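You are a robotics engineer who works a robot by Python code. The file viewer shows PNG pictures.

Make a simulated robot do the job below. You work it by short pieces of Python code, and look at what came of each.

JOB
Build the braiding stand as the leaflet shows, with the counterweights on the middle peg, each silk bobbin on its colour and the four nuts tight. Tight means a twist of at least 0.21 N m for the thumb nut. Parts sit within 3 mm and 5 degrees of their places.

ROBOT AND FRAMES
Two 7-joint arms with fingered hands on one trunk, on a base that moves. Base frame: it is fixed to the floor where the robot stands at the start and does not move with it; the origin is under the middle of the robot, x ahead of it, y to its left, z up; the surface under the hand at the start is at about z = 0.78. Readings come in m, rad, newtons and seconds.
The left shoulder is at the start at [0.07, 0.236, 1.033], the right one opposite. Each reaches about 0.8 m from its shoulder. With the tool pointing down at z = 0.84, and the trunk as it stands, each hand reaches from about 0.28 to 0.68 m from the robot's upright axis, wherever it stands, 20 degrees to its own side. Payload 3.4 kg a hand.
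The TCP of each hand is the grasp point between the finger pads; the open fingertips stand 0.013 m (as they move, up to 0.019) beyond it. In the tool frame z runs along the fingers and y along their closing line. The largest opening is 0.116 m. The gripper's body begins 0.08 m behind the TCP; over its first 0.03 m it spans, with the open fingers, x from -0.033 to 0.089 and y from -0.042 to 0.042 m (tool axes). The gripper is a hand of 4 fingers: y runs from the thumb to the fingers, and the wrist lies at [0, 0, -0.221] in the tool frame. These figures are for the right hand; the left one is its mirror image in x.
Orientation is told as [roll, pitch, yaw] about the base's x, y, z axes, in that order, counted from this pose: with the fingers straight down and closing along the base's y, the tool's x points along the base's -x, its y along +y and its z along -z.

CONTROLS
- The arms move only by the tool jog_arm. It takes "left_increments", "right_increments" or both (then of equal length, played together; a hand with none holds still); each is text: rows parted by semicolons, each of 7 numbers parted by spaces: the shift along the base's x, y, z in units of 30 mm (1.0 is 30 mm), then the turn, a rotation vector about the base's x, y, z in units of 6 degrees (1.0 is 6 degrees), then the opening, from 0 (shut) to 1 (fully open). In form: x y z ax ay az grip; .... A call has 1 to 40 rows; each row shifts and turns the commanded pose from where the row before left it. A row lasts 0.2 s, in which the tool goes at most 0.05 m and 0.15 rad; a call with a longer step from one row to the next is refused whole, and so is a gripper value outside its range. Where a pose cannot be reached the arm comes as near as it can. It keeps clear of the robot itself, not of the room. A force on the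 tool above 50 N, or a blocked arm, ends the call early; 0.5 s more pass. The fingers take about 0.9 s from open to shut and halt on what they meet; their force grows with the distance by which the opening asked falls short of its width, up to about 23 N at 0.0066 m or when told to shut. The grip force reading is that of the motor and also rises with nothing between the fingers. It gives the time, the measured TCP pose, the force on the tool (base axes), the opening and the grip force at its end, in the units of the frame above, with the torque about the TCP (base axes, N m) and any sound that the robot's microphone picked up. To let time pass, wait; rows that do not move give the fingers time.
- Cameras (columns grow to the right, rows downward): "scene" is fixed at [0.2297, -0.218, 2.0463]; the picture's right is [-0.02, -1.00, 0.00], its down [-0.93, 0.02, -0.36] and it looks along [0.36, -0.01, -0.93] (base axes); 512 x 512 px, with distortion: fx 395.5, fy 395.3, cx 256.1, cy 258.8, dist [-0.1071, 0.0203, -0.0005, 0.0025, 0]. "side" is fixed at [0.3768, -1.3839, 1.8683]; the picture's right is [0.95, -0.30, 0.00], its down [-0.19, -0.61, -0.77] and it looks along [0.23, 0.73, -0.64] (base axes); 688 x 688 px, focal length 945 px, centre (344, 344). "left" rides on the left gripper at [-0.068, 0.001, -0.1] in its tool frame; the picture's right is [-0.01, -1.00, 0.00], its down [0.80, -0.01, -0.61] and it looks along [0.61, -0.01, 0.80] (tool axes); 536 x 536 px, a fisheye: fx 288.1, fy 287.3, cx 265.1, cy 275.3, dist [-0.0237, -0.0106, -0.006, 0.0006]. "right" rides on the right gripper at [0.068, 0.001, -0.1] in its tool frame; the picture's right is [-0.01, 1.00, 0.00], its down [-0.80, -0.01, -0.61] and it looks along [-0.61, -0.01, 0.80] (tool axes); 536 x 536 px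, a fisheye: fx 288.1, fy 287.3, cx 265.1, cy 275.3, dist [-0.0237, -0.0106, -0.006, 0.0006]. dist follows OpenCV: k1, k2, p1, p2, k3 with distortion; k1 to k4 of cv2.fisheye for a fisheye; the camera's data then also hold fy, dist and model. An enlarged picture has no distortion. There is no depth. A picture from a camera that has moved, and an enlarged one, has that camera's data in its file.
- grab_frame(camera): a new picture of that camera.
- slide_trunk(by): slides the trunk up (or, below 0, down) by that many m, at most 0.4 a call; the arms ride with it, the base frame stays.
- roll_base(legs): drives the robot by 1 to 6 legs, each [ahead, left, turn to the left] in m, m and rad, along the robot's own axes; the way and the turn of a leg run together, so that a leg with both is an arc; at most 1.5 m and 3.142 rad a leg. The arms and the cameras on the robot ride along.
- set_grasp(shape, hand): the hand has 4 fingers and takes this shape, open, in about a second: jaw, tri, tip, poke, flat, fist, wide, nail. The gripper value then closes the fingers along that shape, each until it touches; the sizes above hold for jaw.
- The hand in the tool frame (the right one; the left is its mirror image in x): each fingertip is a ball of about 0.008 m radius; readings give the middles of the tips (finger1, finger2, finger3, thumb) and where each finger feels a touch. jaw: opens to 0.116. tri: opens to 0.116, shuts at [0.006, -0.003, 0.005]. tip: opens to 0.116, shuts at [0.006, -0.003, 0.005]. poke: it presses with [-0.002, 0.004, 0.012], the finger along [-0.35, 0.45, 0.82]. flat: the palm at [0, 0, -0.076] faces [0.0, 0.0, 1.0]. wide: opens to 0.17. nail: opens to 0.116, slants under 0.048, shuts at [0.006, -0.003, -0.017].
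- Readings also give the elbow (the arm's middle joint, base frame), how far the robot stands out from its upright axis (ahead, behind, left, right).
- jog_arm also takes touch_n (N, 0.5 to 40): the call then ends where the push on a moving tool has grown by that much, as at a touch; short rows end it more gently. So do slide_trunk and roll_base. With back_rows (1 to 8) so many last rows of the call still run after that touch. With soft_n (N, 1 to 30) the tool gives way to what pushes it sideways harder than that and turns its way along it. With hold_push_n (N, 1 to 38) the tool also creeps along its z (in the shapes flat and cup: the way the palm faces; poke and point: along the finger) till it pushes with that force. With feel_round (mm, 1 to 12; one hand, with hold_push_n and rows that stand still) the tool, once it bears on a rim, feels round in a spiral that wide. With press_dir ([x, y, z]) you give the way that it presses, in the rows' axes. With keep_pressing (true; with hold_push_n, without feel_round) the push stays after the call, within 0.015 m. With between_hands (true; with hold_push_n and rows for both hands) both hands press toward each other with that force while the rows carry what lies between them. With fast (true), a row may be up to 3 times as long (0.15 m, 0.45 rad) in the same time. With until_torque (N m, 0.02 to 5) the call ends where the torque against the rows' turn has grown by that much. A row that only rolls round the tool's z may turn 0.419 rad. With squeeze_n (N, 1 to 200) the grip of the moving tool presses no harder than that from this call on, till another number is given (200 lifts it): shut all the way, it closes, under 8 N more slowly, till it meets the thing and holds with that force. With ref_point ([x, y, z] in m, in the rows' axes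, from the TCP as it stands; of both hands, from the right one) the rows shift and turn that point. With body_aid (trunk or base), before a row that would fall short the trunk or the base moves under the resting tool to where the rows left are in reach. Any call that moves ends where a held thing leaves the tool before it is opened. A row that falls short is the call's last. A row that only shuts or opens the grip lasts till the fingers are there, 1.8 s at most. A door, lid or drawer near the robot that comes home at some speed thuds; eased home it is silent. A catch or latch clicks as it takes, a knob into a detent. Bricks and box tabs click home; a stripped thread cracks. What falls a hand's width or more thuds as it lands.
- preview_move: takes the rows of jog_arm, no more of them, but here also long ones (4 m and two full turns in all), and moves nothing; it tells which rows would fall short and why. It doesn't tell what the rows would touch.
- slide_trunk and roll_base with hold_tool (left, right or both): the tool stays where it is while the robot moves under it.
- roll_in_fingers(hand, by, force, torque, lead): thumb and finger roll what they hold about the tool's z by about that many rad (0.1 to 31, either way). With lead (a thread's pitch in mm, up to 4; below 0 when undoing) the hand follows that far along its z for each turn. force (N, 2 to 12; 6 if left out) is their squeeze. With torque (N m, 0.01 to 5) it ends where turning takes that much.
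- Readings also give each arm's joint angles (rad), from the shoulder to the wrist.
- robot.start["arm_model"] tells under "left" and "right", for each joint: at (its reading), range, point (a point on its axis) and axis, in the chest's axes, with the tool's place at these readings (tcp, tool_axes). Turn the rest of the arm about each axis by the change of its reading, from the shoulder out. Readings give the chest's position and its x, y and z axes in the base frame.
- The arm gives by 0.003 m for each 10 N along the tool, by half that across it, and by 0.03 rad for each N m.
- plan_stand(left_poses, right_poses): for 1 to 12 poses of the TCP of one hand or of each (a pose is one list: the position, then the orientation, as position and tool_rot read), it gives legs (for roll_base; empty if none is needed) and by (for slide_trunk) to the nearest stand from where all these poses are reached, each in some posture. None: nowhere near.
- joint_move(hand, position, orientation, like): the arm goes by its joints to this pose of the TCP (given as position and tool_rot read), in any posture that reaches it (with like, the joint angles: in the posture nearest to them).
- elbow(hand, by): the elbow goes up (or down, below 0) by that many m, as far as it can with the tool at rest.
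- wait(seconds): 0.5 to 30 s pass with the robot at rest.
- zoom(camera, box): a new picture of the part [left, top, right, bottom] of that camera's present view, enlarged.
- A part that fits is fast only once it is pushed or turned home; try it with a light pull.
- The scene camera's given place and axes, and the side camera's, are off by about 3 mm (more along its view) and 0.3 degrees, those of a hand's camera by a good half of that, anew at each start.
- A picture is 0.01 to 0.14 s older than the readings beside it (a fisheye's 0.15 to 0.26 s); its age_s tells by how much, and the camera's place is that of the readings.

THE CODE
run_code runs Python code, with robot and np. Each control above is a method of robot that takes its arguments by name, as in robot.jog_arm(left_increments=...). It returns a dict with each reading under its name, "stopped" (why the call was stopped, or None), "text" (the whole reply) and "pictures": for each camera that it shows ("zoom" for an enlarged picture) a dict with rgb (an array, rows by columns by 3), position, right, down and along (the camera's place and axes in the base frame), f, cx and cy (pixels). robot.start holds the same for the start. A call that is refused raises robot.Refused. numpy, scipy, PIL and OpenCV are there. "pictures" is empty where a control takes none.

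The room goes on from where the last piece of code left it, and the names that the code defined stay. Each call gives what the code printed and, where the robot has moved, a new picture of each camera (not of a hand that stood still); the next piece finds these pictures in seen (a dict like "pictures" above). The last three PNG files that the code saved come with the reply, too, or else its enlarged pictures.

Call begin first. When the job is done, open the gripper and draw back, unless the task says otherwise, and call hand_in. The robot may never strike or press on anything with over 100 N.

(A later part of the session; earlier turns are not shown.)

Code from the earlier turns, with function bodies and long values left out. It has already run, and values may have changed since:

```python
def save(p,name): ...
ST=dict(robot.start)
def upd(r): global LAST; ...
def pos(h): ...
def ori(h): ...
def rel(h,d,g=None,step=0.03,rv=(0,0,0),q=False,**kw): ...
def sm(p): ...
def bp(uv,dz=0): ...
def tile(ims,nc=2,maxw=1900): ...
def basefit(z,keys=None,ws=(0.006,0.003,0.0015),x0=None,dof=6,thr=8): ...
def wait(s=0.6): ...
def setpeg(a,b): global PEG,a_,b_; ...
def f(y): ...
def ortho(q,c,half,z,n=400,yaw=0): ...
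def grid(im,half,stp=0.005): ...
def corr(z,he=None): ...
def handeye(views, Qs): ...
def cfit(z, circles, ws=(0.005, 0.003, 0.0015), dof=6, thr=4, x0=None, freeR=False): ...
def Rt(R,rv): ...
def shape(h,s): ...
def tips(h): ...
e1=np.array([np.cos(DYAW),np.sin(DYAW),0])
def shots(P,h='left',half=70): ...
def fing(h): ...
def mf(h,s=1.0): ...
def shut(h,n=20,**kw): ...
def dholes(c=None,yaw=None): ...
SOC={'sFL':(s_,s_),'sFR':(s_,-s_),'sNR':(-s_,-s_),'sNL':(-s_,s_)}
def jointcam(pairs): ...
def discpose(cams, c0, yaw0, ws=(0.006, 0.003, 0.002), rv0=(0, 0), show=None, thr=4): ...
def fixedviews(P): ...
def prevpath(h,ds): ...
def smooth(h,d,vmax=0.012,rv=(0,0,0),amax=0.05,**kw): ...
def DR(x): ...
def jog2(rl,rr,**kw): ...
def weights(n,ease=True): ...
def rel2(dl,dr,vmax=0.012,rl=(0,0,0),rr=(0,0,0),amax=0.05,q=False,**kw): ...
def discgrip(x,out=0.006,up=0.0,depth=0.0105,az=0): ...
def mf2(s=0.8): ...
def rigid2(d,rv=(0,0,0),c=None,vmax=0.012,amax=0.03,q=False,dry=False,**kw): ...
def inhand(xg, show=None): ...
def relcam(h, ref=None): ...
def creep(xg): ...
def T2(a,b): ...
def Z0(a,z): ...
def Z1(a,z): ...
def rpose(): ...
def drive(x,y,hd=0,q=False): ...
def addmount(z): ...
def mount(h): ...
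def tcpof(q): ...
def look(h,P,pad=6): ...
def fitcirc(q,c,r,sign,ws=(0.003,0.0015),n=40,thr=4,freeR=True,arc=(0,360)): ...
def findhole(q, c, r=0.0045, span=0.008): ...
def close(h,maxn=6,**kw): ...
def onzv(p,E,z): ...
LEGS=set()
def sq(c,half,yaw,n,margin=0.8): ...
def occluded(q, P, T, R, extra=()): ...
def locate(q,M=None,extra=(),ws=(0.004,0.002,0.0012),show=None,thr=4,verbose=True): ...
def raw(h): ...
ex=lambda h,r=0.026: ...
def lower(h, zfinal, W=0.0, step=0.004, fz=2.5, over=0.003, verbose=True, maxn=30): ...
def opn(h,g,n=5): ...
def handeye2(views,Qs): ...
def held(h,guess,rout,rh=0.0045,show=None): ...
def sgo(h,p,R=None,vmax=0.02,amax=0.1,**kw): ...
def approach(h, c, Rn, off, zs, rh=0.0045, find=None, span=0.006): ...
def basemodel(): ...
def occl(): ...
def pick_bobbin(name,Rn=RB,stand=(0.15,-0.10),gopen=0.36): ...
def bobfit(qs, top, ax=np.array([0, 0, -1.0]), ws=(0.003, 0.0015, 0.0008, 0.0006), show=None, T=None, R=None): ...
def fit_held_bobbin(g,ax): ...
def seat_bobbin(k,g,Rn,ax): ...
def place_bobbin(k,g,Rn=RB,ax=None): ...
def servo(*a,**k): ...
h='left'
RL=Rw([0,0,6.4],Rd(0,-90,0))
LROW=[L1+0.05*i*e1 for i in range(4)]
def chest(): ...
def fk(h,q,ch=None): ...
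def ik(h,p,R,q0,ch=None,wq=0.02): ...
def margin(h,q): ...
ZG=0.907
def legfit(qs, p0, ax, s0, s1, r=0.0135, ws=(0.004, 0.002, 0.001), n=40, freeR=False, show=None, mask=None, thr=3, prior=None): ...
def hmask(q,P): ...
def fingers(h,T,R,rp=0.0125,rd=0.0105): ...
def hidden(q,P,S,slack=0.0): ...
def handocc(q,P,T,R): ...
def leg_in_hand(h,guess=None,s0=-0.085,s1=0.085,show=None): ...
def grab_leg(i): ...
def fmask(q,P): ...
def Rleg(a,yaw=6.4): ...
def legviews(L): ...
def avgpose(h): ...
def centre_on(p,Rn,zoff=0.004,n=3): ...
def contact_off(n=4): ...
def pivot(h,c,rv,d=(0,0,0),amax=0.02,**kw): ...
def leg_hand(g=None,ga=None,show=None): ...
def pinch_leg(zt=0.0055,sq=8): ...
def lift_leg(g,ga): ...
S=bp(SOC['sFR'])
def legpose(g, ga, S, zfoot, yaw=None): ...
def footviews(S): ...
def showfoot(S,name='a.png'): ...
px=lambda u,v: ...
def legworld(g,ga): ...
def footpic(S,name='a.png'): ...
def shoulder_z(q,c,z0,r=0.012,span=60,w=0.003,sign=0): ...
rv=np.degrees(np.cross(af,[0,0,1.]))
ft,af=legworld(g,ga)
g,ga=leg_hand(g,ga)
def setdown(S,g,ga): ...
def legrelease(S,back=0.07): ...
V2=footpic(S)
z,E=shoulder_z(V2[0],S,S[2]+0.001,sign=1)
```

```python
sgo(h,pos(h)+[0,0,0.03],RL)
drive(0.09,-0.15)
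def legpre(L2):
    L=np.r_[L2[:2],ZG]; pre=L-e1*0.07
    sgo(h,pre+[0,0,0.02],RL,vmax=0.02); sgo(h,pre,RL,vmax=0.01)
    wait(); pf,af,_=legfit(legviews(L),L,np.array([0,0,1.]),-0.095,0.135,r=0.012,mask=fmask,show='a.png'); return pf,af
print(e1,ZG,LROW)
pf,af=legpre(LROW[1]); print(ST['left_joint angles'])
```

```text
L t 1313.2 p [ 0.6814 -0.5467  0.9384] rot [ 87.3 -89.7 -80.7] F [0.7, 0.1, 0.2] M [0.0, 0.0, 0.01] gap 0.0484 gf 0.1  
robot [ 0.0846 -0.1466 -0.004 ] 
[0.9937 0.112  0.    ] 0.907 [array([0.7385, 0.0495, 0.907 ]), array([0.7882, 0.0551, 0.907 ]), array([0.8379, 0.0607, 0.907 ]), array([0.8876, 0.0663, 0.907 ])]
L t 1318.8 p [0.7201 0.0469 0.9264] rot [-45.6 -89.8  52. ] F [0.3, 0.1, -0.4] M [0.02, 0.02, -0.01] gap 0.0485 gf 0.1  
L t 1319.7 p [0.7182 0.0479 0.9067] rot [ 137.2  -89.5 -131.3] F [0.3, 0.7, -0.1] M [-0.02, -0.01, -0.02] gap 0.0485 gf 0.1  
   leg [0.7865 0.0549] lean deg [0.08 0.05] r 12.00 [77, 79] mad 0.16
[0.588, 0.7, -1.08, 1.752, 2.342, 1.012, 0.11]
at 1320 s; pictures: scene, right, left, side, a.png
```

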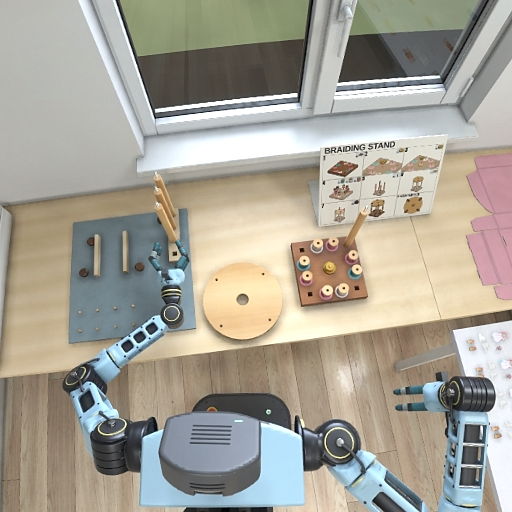

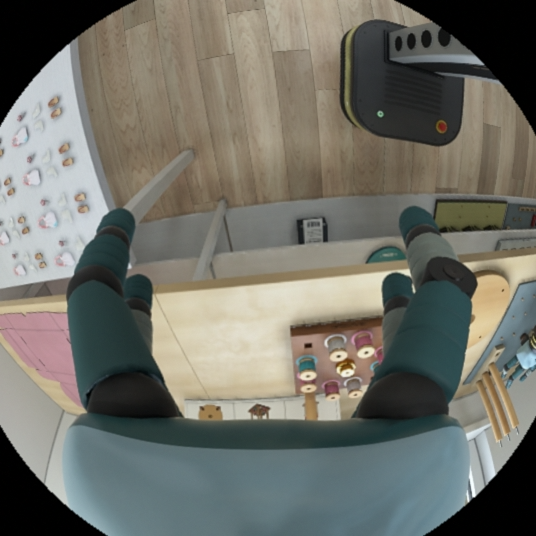

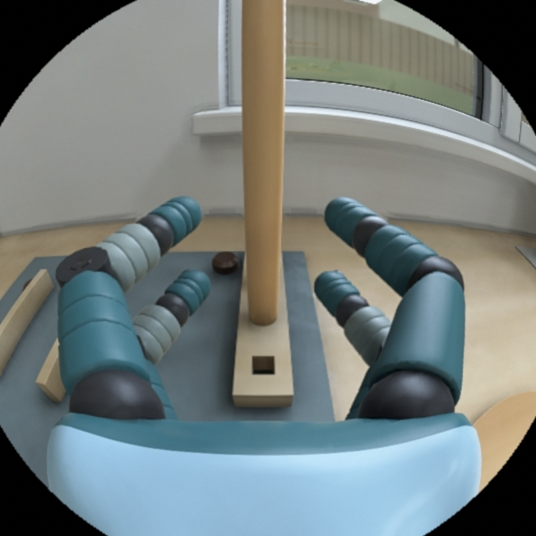

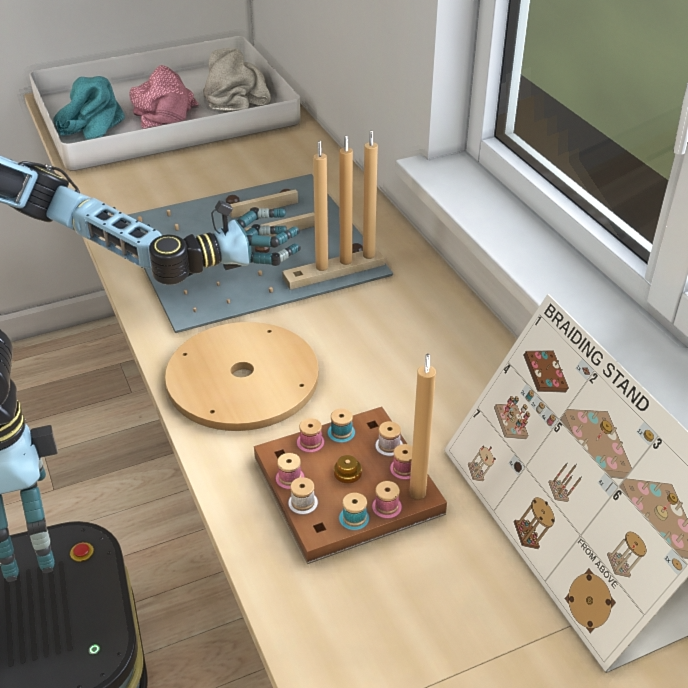

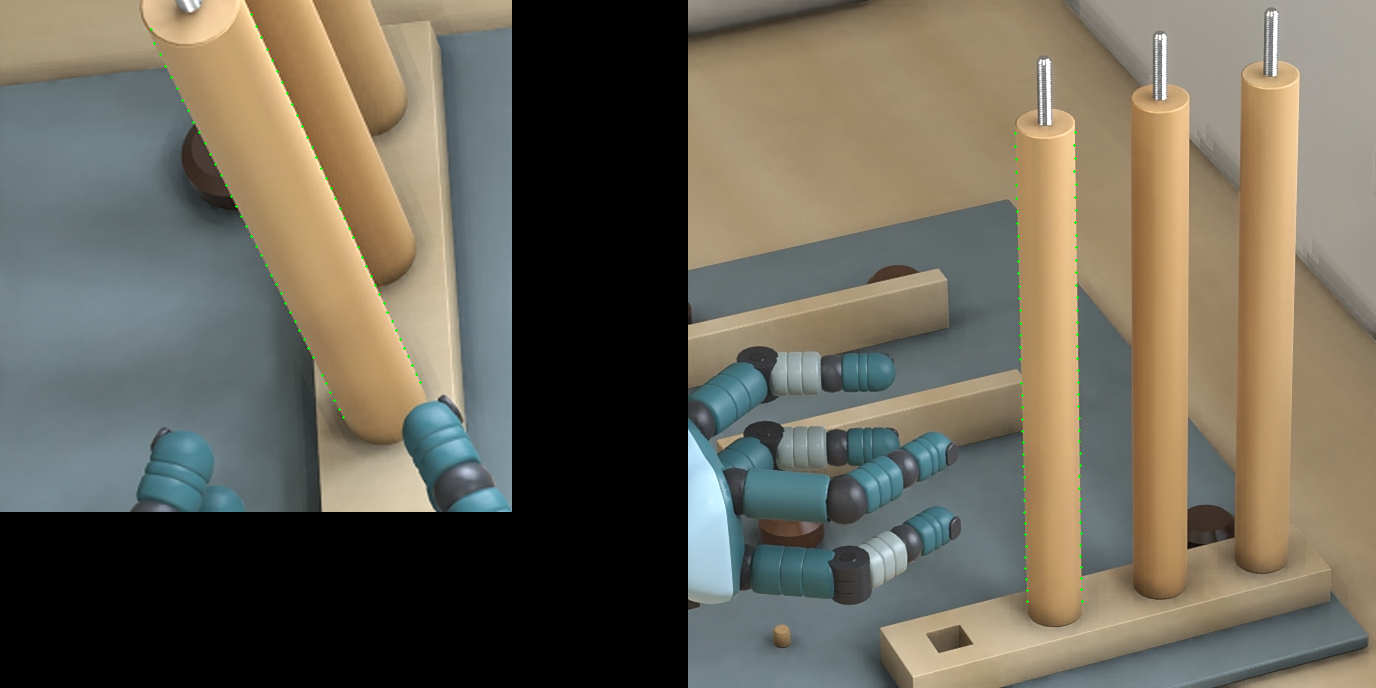

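```python
def legtake(pf):
    r=rel(h,pf-e1*0.0065-pos(h),step=0.008,touch_n=4); assert not r['stopped']
    centre_on(pf,RL,zoff=0.0055,n=2)
    return pinch_leg(0.0050)
g,ga=legtake(pf)
save(raw(h)['rgb'],'a.png')
```

```text
L t 1323.2 p [0.7803 0.0534 0.9065] rot [ 138.8  -89.4 -132.6] F [-0.4, 0.3, -0.2] M [-0.02, -0.03, -0.01] gap 0.0485 gf 0.1  
   move [1.  1.1 1. ] [-0.38  0.38  0.28]
   move [-0.1  1.1 -1.1] [ 0.03 -0.22  0.32]
   leg [0.7875 0.055 ] lean deg [ 0.23 -0.05] r 12.00 [81, 59] mad 0.31
   in hand [ 0.   -1.44  6.39] foot [120.    -1.24   6.48]
   leg [0.7875 0.0546] lean deg [ 0.07 -0.02] r 12.00 [83, 58] mad 0.32
   in hand [ 0.   -0.53  4.59] foot [120.    -0.34   4.95]
   tips [[-0.0192, 0.0197, 0.0038], [0.0191, 0.0177, 0.0046], [0.0199, -0.0173, 0.0045], [-0.0189, -0.0166, 0.0036]] touch [[-0.0199, 0.013, 0.0038], [0.0177, 0.0126, 0.0046], [0.0191, -0.0107, 0.0029], [-0.0184, -0.0098, 0.0026]] gap 0.0207 gf 8.4
   contact ahead of tip centres (mm) [ 0.2 -0.4 -1.4 -1.1] tips z [0.0038, 0.0046, 0.0045, 0.0036]
   leg [0.7864 0.0563] lean deg [-0.54  0.9 ] r 12.00 [67, 48] mad 0.26
   in hand [0.   1.2  3.69] foot [119.98  -0.74   5.08]
at 1332 s; pictures: scene, left, side, a.png
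```

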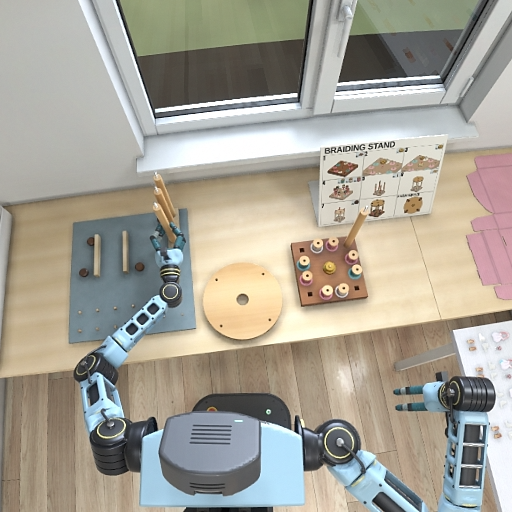

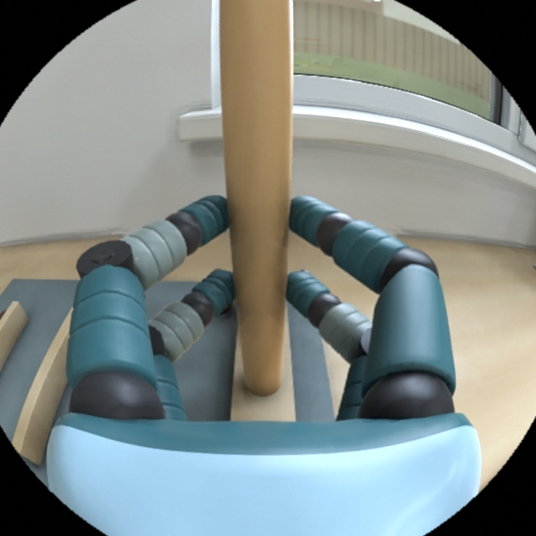

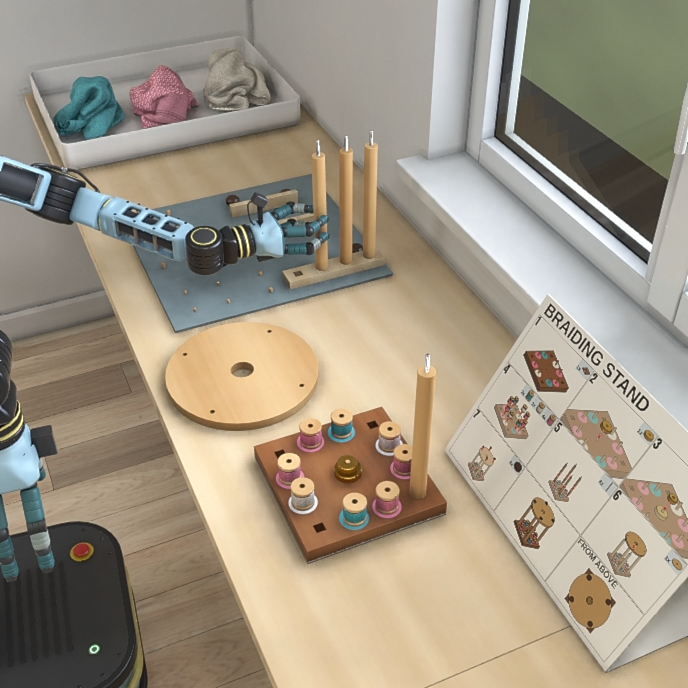

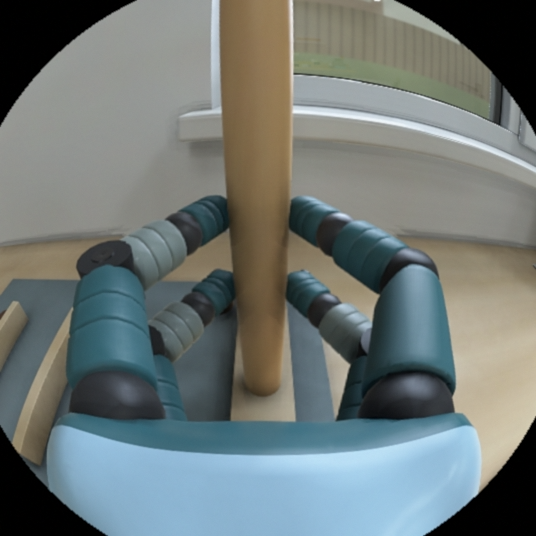

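```python
opn(h,0.42)
g,ga=pinch_leg(0.0057)
print(mf(h))
save(raw(h)['rgb'],'a.png')
```

```text
leg [0.7871 0.0545] lean deg [ 0.05 -0.02] r 12.00 [82, 58] mad 0.27
   in hand [ 0.   -0.6   4.22] foot [120.    -0.42   4.6 ]
   leg [0.7866 0.0542] lean deg [-0.03 -0.08] r 12.00 [83, 57] mad 0.31
   in hand [0.   0.21 5.72] foot [120.     0.39   6.16]
   tips [[-0.0191, 0.0167, 0.0047], [0.0184, 0.0173, 0.0048], [0.0196, -0.0178, 0.0051], [-0.0194, -0.0179, 0.0039]] touch [[-0.0184, 0.0111, 0.0046], [0.0187, 0.0119, 0.0061], [0.0193, -0.0126, 0.0042], [-0.02, -0.0118, 0.0048]] gap 0.0211 gf 7.8
   contact ahead of tip centres (mm) [ 0.1  1.2 -0.1  1. ] tips z [0.0047, 0.0048, 0.0051, 0.0039]
   leg [0.7868 0.0538] lean deg [-0.21 -0.4 ] r 12.00 [65, 47] mad 0.27
   in hand [ 0.   -0.41  5.83] foot [120.     0.31   6.64]
   leg [0.7867 0.0542] lean deg [-0.07 -0.1 ] r 12.00 [82, 59] mad 0.28
   in hand [0.   0.14 5.76] foot [120.     0.36   6.29]
   leg [0.7874 0.0555] lean deg [-0.06 -0.04] r 12.00 [84, 60] mad 0.26
   in hand [0.   0.98 4.8 ] foot [120.     1.18   5.38]
   tips [[-0.0188, 0.0191, 0.0051], [0.0197, 0.0179, 0.0058], [0.0195, -0.0166, 0.0048], [-0.0187, -0.0166, 0.0047]] touch [[-0.0189, 0.0131, 0.0052], [0.0184, 0.0134, 0.0043], [0.0186, -0.0108, 0.0036], [-0.0185, -0.0113, 0.0038]] gap 0.0181 gf 8.3
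   contact ahead of tip centres (mm) [-0.  -1.  -0.9 -0.5] tips z [0.0051, 0.0058, 0.0048, 0.0047]
   leg [0.7871 0.0557] lean deg [-0.39  0.17] r 12.00 [64, 49] mad 0.31
   in hand [0.   1.02 4.68] foot [119.99   0.52   5.9 ]
[-0.07  0.35 -0.09]
at 1350 s; pictures: scene, left, side, a.png
```

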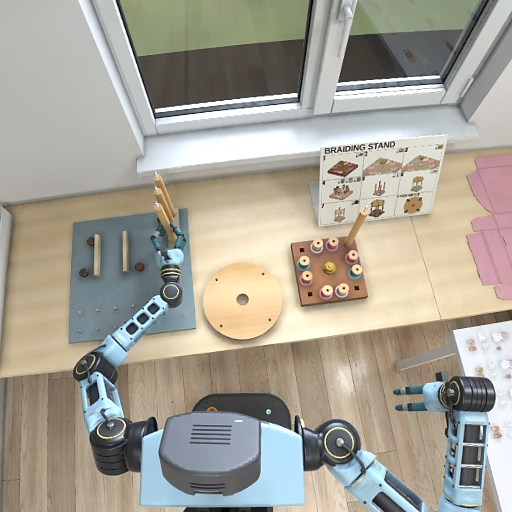

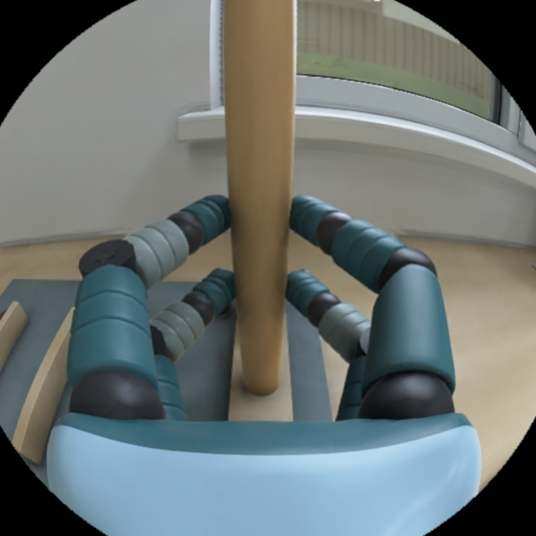

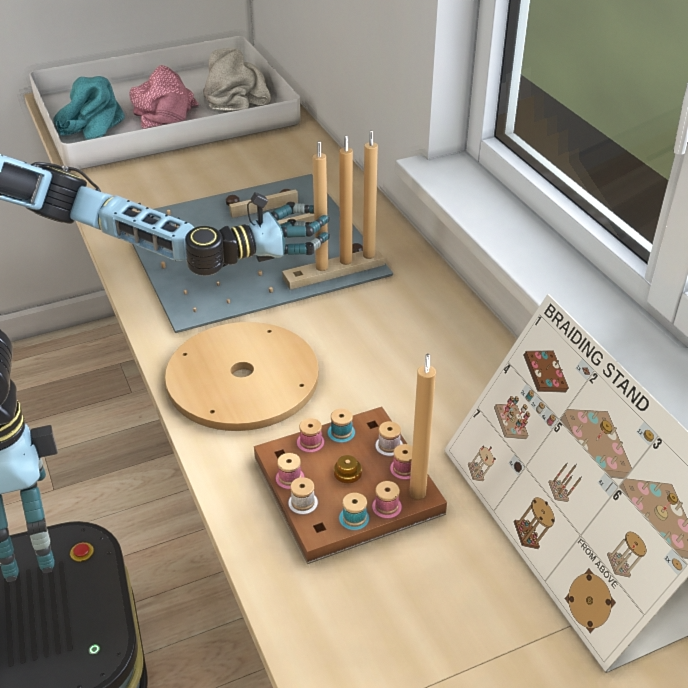

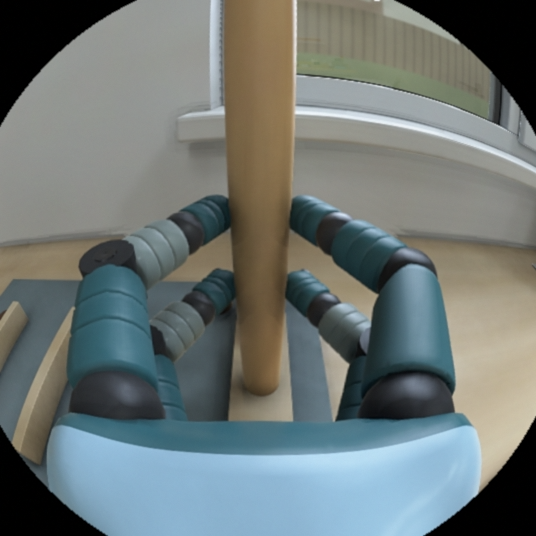

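```python
g,ga=lift_leg(g,ga); assert 0.003<g[2]<0.006
sgo(h,pos(h)+[-0.01,0,0.05],RL,vmax=0.008)
sgo(h,pos(h)+[-0.03,-0.045,0.0],RL,vmax=0.012)
wait(); g,ga=leg_hand(g,ga); assert 0.003<g[2]<0.006
drive(0.08,-0.52)
S=bp(SOC['sFL']); print(S,pos(h))
def legover(S,g,ga):
    p,R=legpose(g,ga,S,0.862); sgo(h,p,R,vmax=0.01)
    wait(); g,ga=leg_hand(g,ga); assert 0.003<g[2]<0.006
    p,R=legpose(g,ga,S,0.8155); sgo(h,p,R,vmax=0.008)
    wait(); ft,af=legworld(g,ga)
    pivot(h,ft,np.degrees(np.cross(af,[0,0,1.])),d=np.r_[(S-ft)[:2],-0.003])
    return g,ga
def legalign(S,g,ga):
    for k in range(6):
        wait(); ft,af=legworld(g,ga); e=S-ft; print('err',(e*1e3).round(2))
        if np.linalg.norm(e[:2])<0.0005: break
        rel(h,[e[0]*0.7,e[1]*0.7,0],q=True)
    return ft,af
g,ga=legover(S,g,ga); ft,af=legalign(S,g,ga)
V2=footpic(S)
```

```text
leg [0.7847 0.0539] lean deg [-0.9   0.32] r 12.00 [67, 42] mad 0.53
   in hand [0.   0.76 2.84] foot [119.97  -0.06   5.18]
Traceback (most recent call last):
  File "code93", line 2, in <module>
    g,ga=lift_leg(g,ga); assert 0.003<g[2]<0.006
                                ^^^^^^^^^^^^^^^^
AssertionError
at 1354 s; pictures: scene, left, side, 2197_zoom.png, 2199_zoom.png
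```

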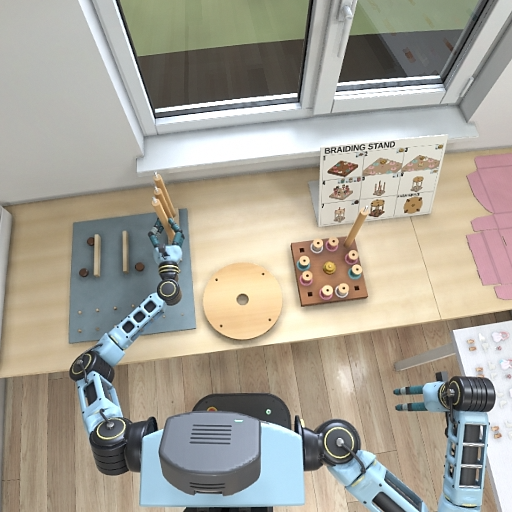

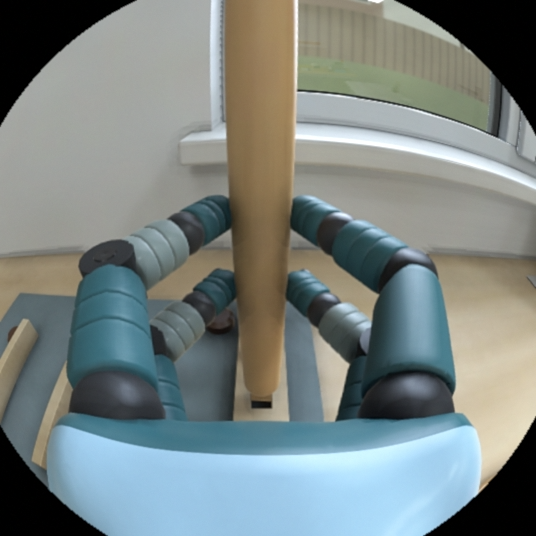

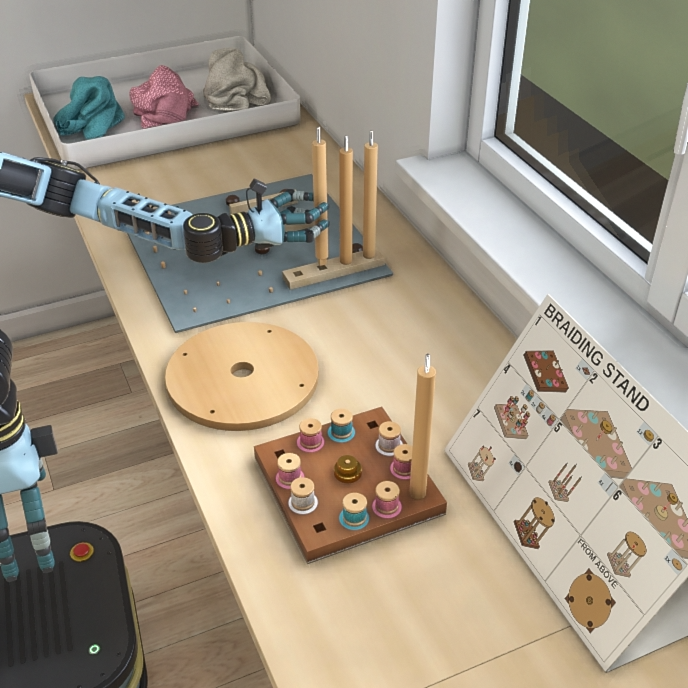

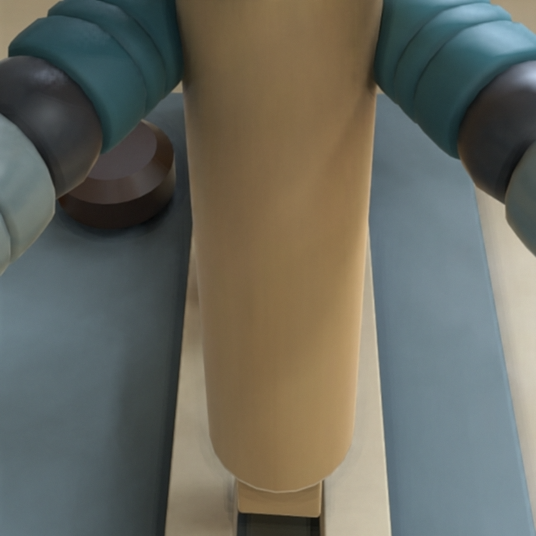

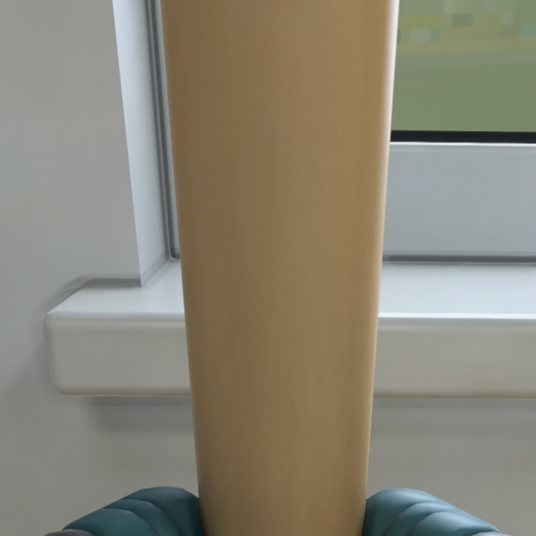

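```python
contact_off(2); fing(h)
g,ga=leg_hand(np.array([0,0.001,0.0046]),np.array([-1.,0,0]),show='a.png')
ft,af=legworld(g,ga); T,Rh=avgpose(h); print('by fixed',(Rh.T@(ft+af*0.12-T)*1e3).round(2),(Rh.T@(ft-T)*1e3).round(2))
```

```text
contact ahead of tip centres (mm) [ 1.2 -0.7 -1.2 -0.5] tips z [0.0038, 0.0058, 0.0048, 0.0045]
   tips [[-0.0193, 0.0177, 0.0038], [0.0197, 0.0179, 0.0058], [0.0195, -0.0166, 0.0048], [-0.0192, -0.0172, 0.0045]] touch [[-0.0195, 0.0127, 0.0047], [0.0193, 0.0128, 0.0047], [0.0192, -0.0107, 0.0034], [-0.0196, -0.0112, 0.0035]] gap 0.0183 gf 8.0
   leg [0.7858 0.0538] lean deg [0.12 0.34] r 12.00 [67, 45] mad 0.30
   in hand [0.   0.63 3.95] foot [120.     0.01   4.17]
   leg [0.7861 0.0549] lean deg [-0.27  0.35] r 12.00 [46, 59] mad 0.18
by fixed [0.37 0.78 3.85] [120.36   0.06   4.87]
at 1355 s; pictures: scene, side, a.png
```

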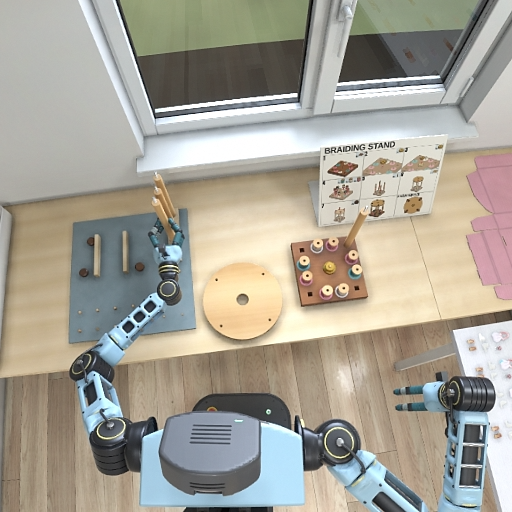

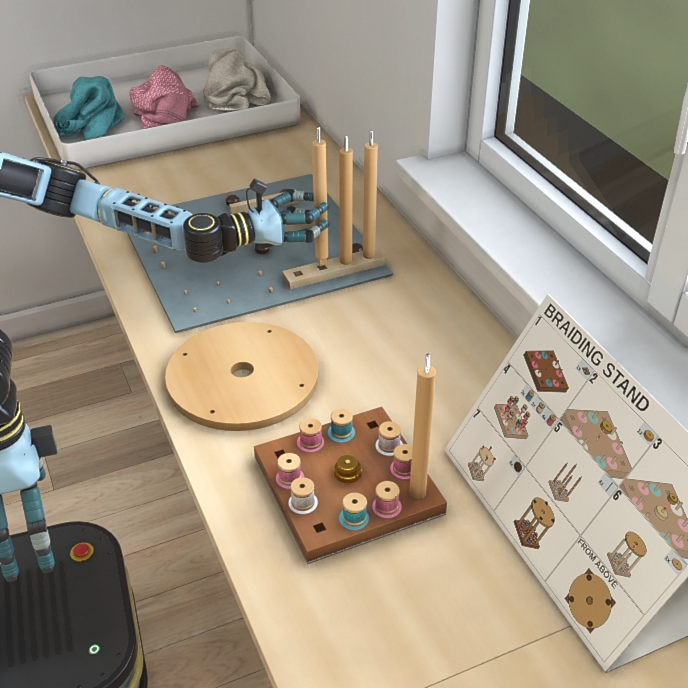

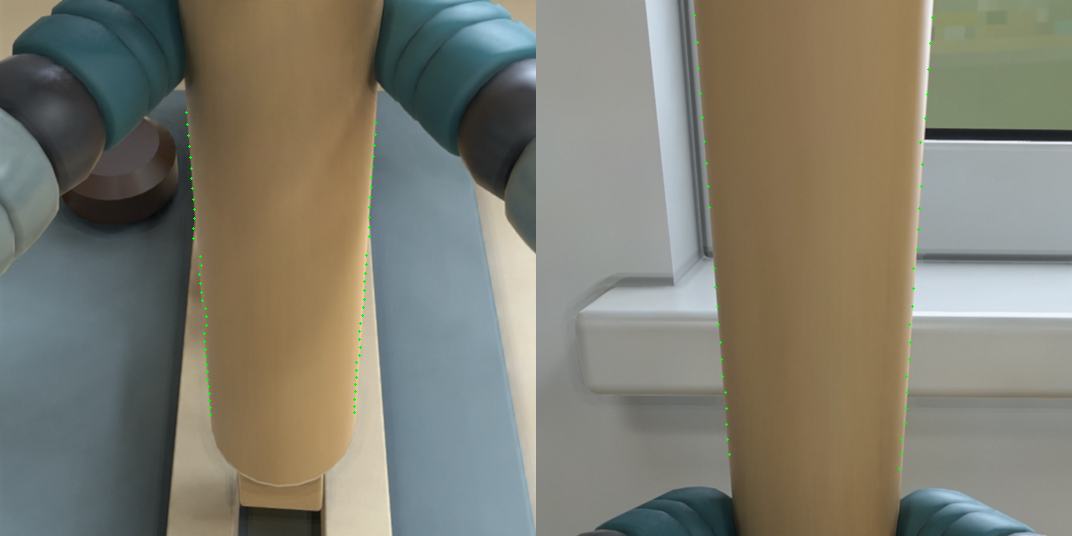

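```python
def legover(S,g,ga):
    p,R=legpose(g,ga,S,0.862); sgo(h,p,R,vmax=0.01)
    wait(); g,ga=leg_hand(g,ga); assert 0.0025<g[2]<0.0065
    p,R=legpose(g,ga,S,0.8155); sgo(h,p,R,vmax=0.008)
    wait(); ft,af=legworld(g,ga)
    pivot(h,ft,np.degrees(np.cross(af,[0,0,1.])),d=np.r_[(S-ft)[:2],-0.002])
    return g,ga
def legalign(S,g,ga):
    for k in range(6):
        wait(); ft,af=legworld(g,ga); e=S-ft; print('err',(e*1e3).round(2))
        if np.linalg.norm(e[:2])<0.0005: break
        rel(h,[e[0]*0.7,e[1]*0.7,0],q=True)
    return ft,af
sgo(h,pos(h)+[-0.01,0,0.05],RL,vmax=0.008)
sgo(h,pos(h)+[-0.03,-0.045,0.0],RL,vmax=0.012)
wait(); g,ga=leg_hand(g,ga); assert 0.003<g[2]<0.006
drive(0.08,-0.52)
S=bp(SOC['sFL']); print(S,pos(h))
g,ga=legover(S,g,ga); ft,af=legalign(S,g,ga)
V2=footpic(S)
```

```text
L t 1357.5 p [0.7714 0.0528 0.9847] rot [-123.4  -89.9  129.8] F [-0.3, 0.0, -0.6] M [-0.02, -0.03, -0.01] gap 0.0178 gf 8.3  
L t 1359.4 p [0.7425 0.0092 0.9851] rot [-126.8  -90.   133.4] F [-0.2, -0.4, -0.6] M [0.0, 0.0, 0.0] gap 0.0177 gf 7.9  
   leg [0.747  0.0102] lean deg [-0.05  0.09] r 12.00 [69, 48] mad 0.24
   in hand [0.   0.65 4.61] foot [120.     0.61   4.81]
robot [ 0.0839 -0.5162 -0.008 ] 
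[ 0.7402 -0.3831  0.8083] [ 0.7384 -0.3661  0.9853]
L t 1364.0 p [ 0.7359 -0.3843  0.984 ] rot [-135.   -90.   141.2] F [0.1, 0.2, -0.7] M [0.0, 0.01, 0.01] gap 0.0177 gf 8.0  
   leg [ 0.7398 -0.3848] lean deg [0.72 0.18] r 12.00 [69, 49] mad 0.25
   in hand [0.   0.68 4.73] foot [119.99   0.54   3.11]
L t 1366.9 p [ 0.7357 -0.3843  0.9329] rot [-176.1  -89.4 -177.8] F [-0.5, 0.4, -2.0] M [0.0, -0.03, -0.03] gap 0.0177 gf 7.4  
   leg [ 0.7408 -0.384 ] lean deg [-0.28  0.  ] r 12.00 [47, 54] mad 0.44
L t 1368.1 p [ 0.7361 -0.3845  0.9307] rot [-172.1  -89.5  178.1] F [-0.7, 0.2, -0.5] M [0.03, -0.03, 0.04] gap 0.0177 gf 8.3  
   leg [ 0.7398 -0.384 ] lean deg [-0.31  0.01] r 12.00 [49, 54] mad 0.40
err [-0.22  0.88 -2.32]
   leg [ 0.7397 -0.3828] lean deg [-0.3   0.02] r 12.00 [49, 52] mad 0.34
err [-0.18 -0.27 -2.72]
at 1370 s; pictures: scene, right, left, side, a.png
```

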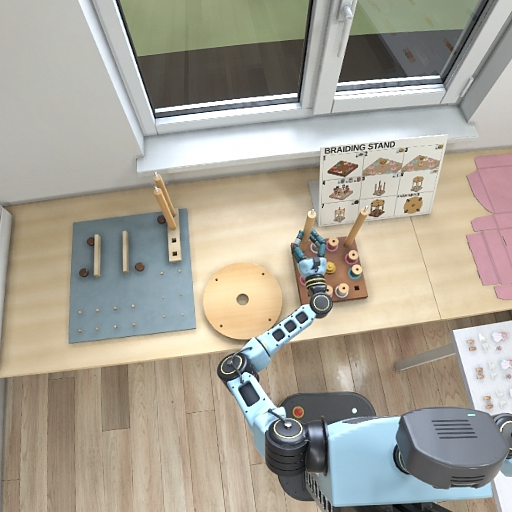

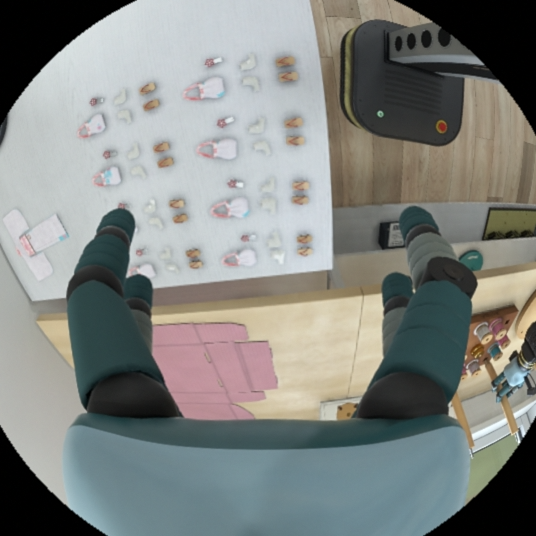

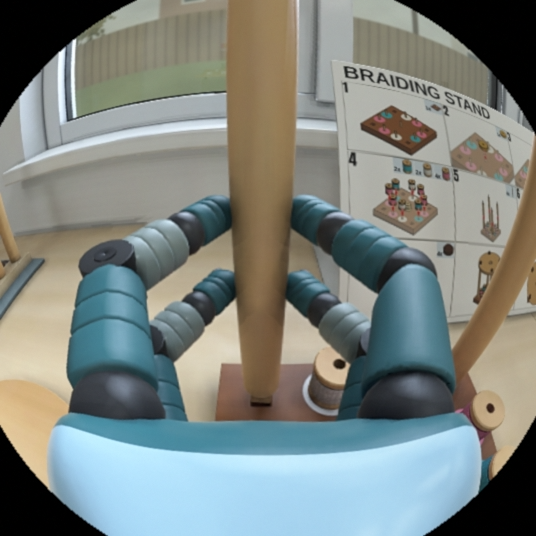

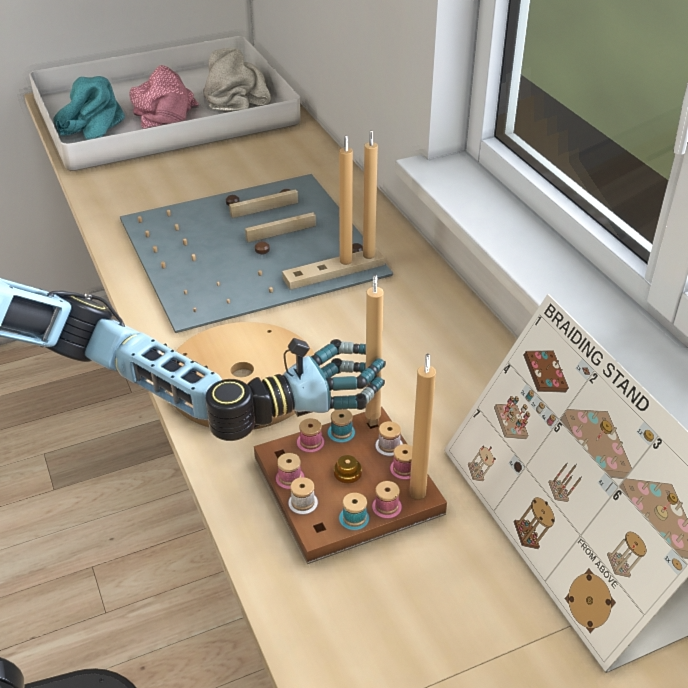

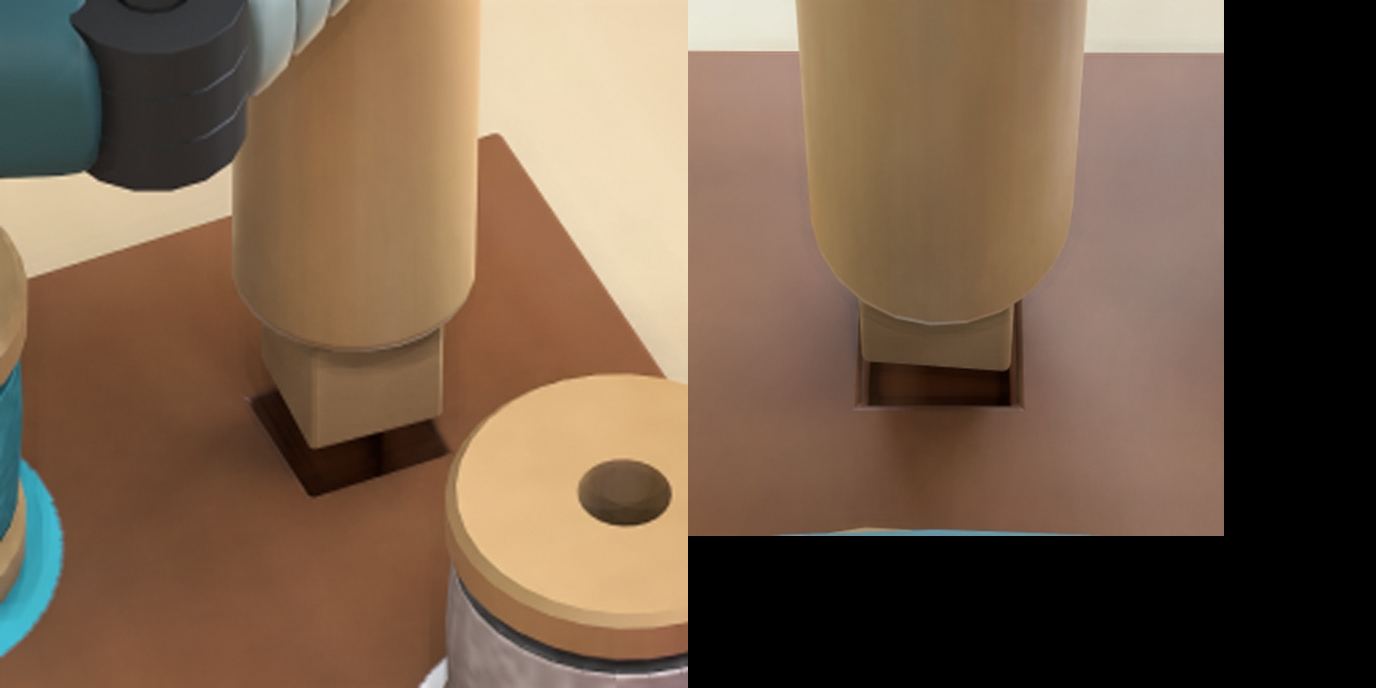

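```python
pivot(h,ft,[0,0,3.7],d=[0,0,0.001]); ft,af=legalign(S,g,ga); V2=footpic(S)
```

```text
L t 1370.8 p [ 0.7344 -0.384   0.9319] rot [ 154.2  -89.7 -143.9] F [0.3, -0.4, -0.4] M [0.01, 0.02, 0.02] gap 0.0177 gf 7.9  
   leg [ 0.7387 -0.3823] lean deg [-0.05 -0.23] r 12.00 [48, 53] mad 0.38
err [ 1.4  -1.3  -3.41]
   leg [ 0.7396 -0.3834] lean deg [-0.03 -0.23] r 12.00 [48, 53] mad 0.36
err [ 0.54 -0.16 -2.91]
   leg [ 0.7406 -0.3844] lean deg [-0.04 -0.26] r 12.00 [49, 53] mad 0.37
err [-0.5   0.74 -3.3 ]
   leg [ 0.7397 -0.3831] lean deg [-0.04 -0.23] r 12.00 [49, 50] mad 0.40
err [ 0.39 -0.46 -5.01]
   leg [ 0.7407 -0.384 ] lean deg [-0.28 -0.31] r 12.00 [48, 52] mad 0.37
err [-1.14  0.26 -3.22]
   leg [ 0.7398 -0.3827] lean deg [-0.48 -0.37] r 12.00 [49, 53] mad 0.33
err [-0.61 -1.13 -3.82]
at 1377 s; pictures: scene, left, side, a.png
```

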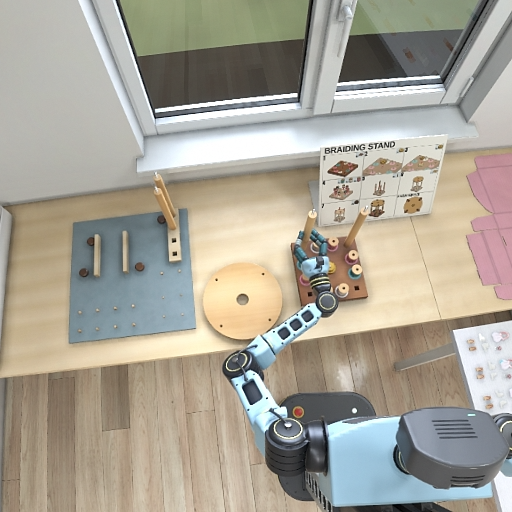

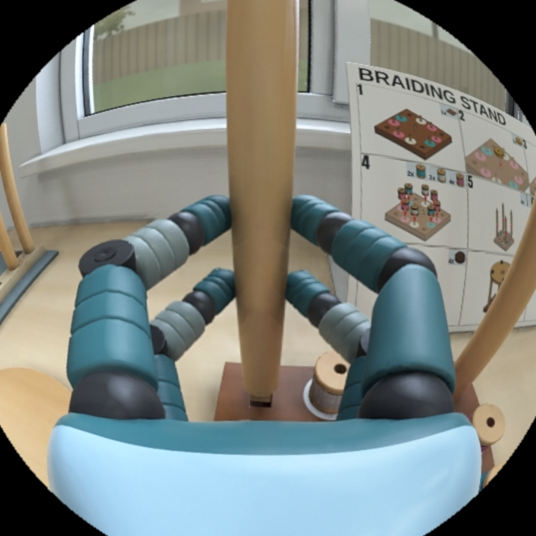

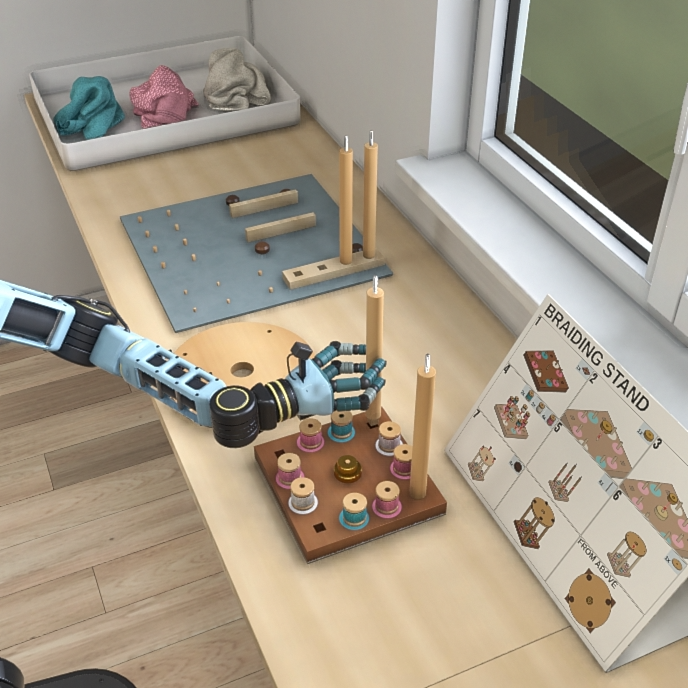

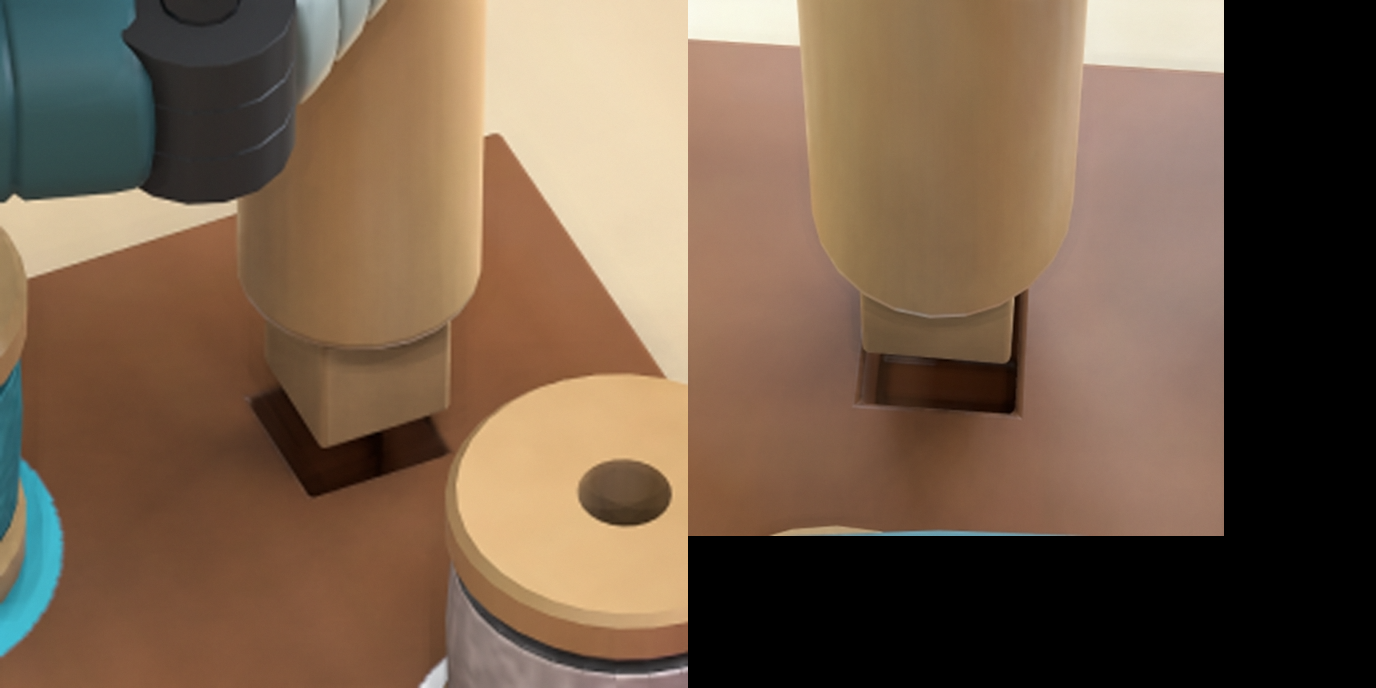

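```python
def legalign(S,g,ga,bias=(-0.0002,0,0)):
    for k in range(14):
        wait(); ft,af=legworld(g,ga); e=S+bias-ft; print('err',(e*1e3).round(2))
        if np.linalg.norm(e[:2])<0.00055: return ft,af
        rel(h,[e[0]*0.55,e[1]*0.55,0],q=True)
    raise RuntimeError('no convergence')
ft,af=legalign(S,g,ga)
ok=lower(h,0.9095,W=0.65,step=0.003,fz=2.5); print(ok,pos(h))
g,ga=leg_hand(g,ga); V2=footpic(S); z,E=shoulder_z(V2[0],S,S[2]+0.001,sign=1); print('shoulder z',z,'board',S[2])
```

```text
leg [ 0.7398 -0.3838] lean deg [-0.42 -0.32] r 12.00 [49, 52] mad 0.39
err [-0.65  0.01 -2.31]
   leg [ 0.7397 -0.3839] lean deg [-0.43 -0.31] r 12.00 [48, 52] mad 0.33
err [-0.6   0.13 -2.32]
   leg [ 0.7398 -0.3839] lean deg [-0.45 -0.31] r 12.00 [48, 53] mad 0.36
err [-0.7   0.15 -2.31]
   leg [ 0.7387 -0.3838] lean deg [-0.43 -0.23] r 12.00 [50, 53] mad 0.34
err [ 0.4   0.26 -4.22]
   z-left 18.6 [-0.01 -0.14 -0.92]
   z-left 16.0 [-0.43  0.13 -1.08]
   z-left 13.9 [-0.09 -0.09 -0.87]
   z-left 12.1 [ 0.23  0.49 -0.29]
   z-left 8.8 [ 0.24  0.25 -0.62]
   z-left 5.8 [ 0.49  0.33 -0.88]
   z-left 2.6 [ 0.43  0.65 -0.47]
   z-left 1.5 [ 0.22  0.45 -0.35]
   z-left 1.3 [0.57 0.79 1.46]
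   z-left -0.5 [0.12 0.82 4.3 ]
True [ 0.7338 -0.3835  0.909 ]
   leg [ 0.7381 -0.3827] lean deg [-0.76 -0.42] r 12.00 [69, 48] mad 0.35
   in hand [0.   0.56 4.51] foot [120.     0.51   5.17]
shoulder z 0.808409127753488 board 0.8083184603927703
at 1395 s; pictures: scene, left, side, a.png
```

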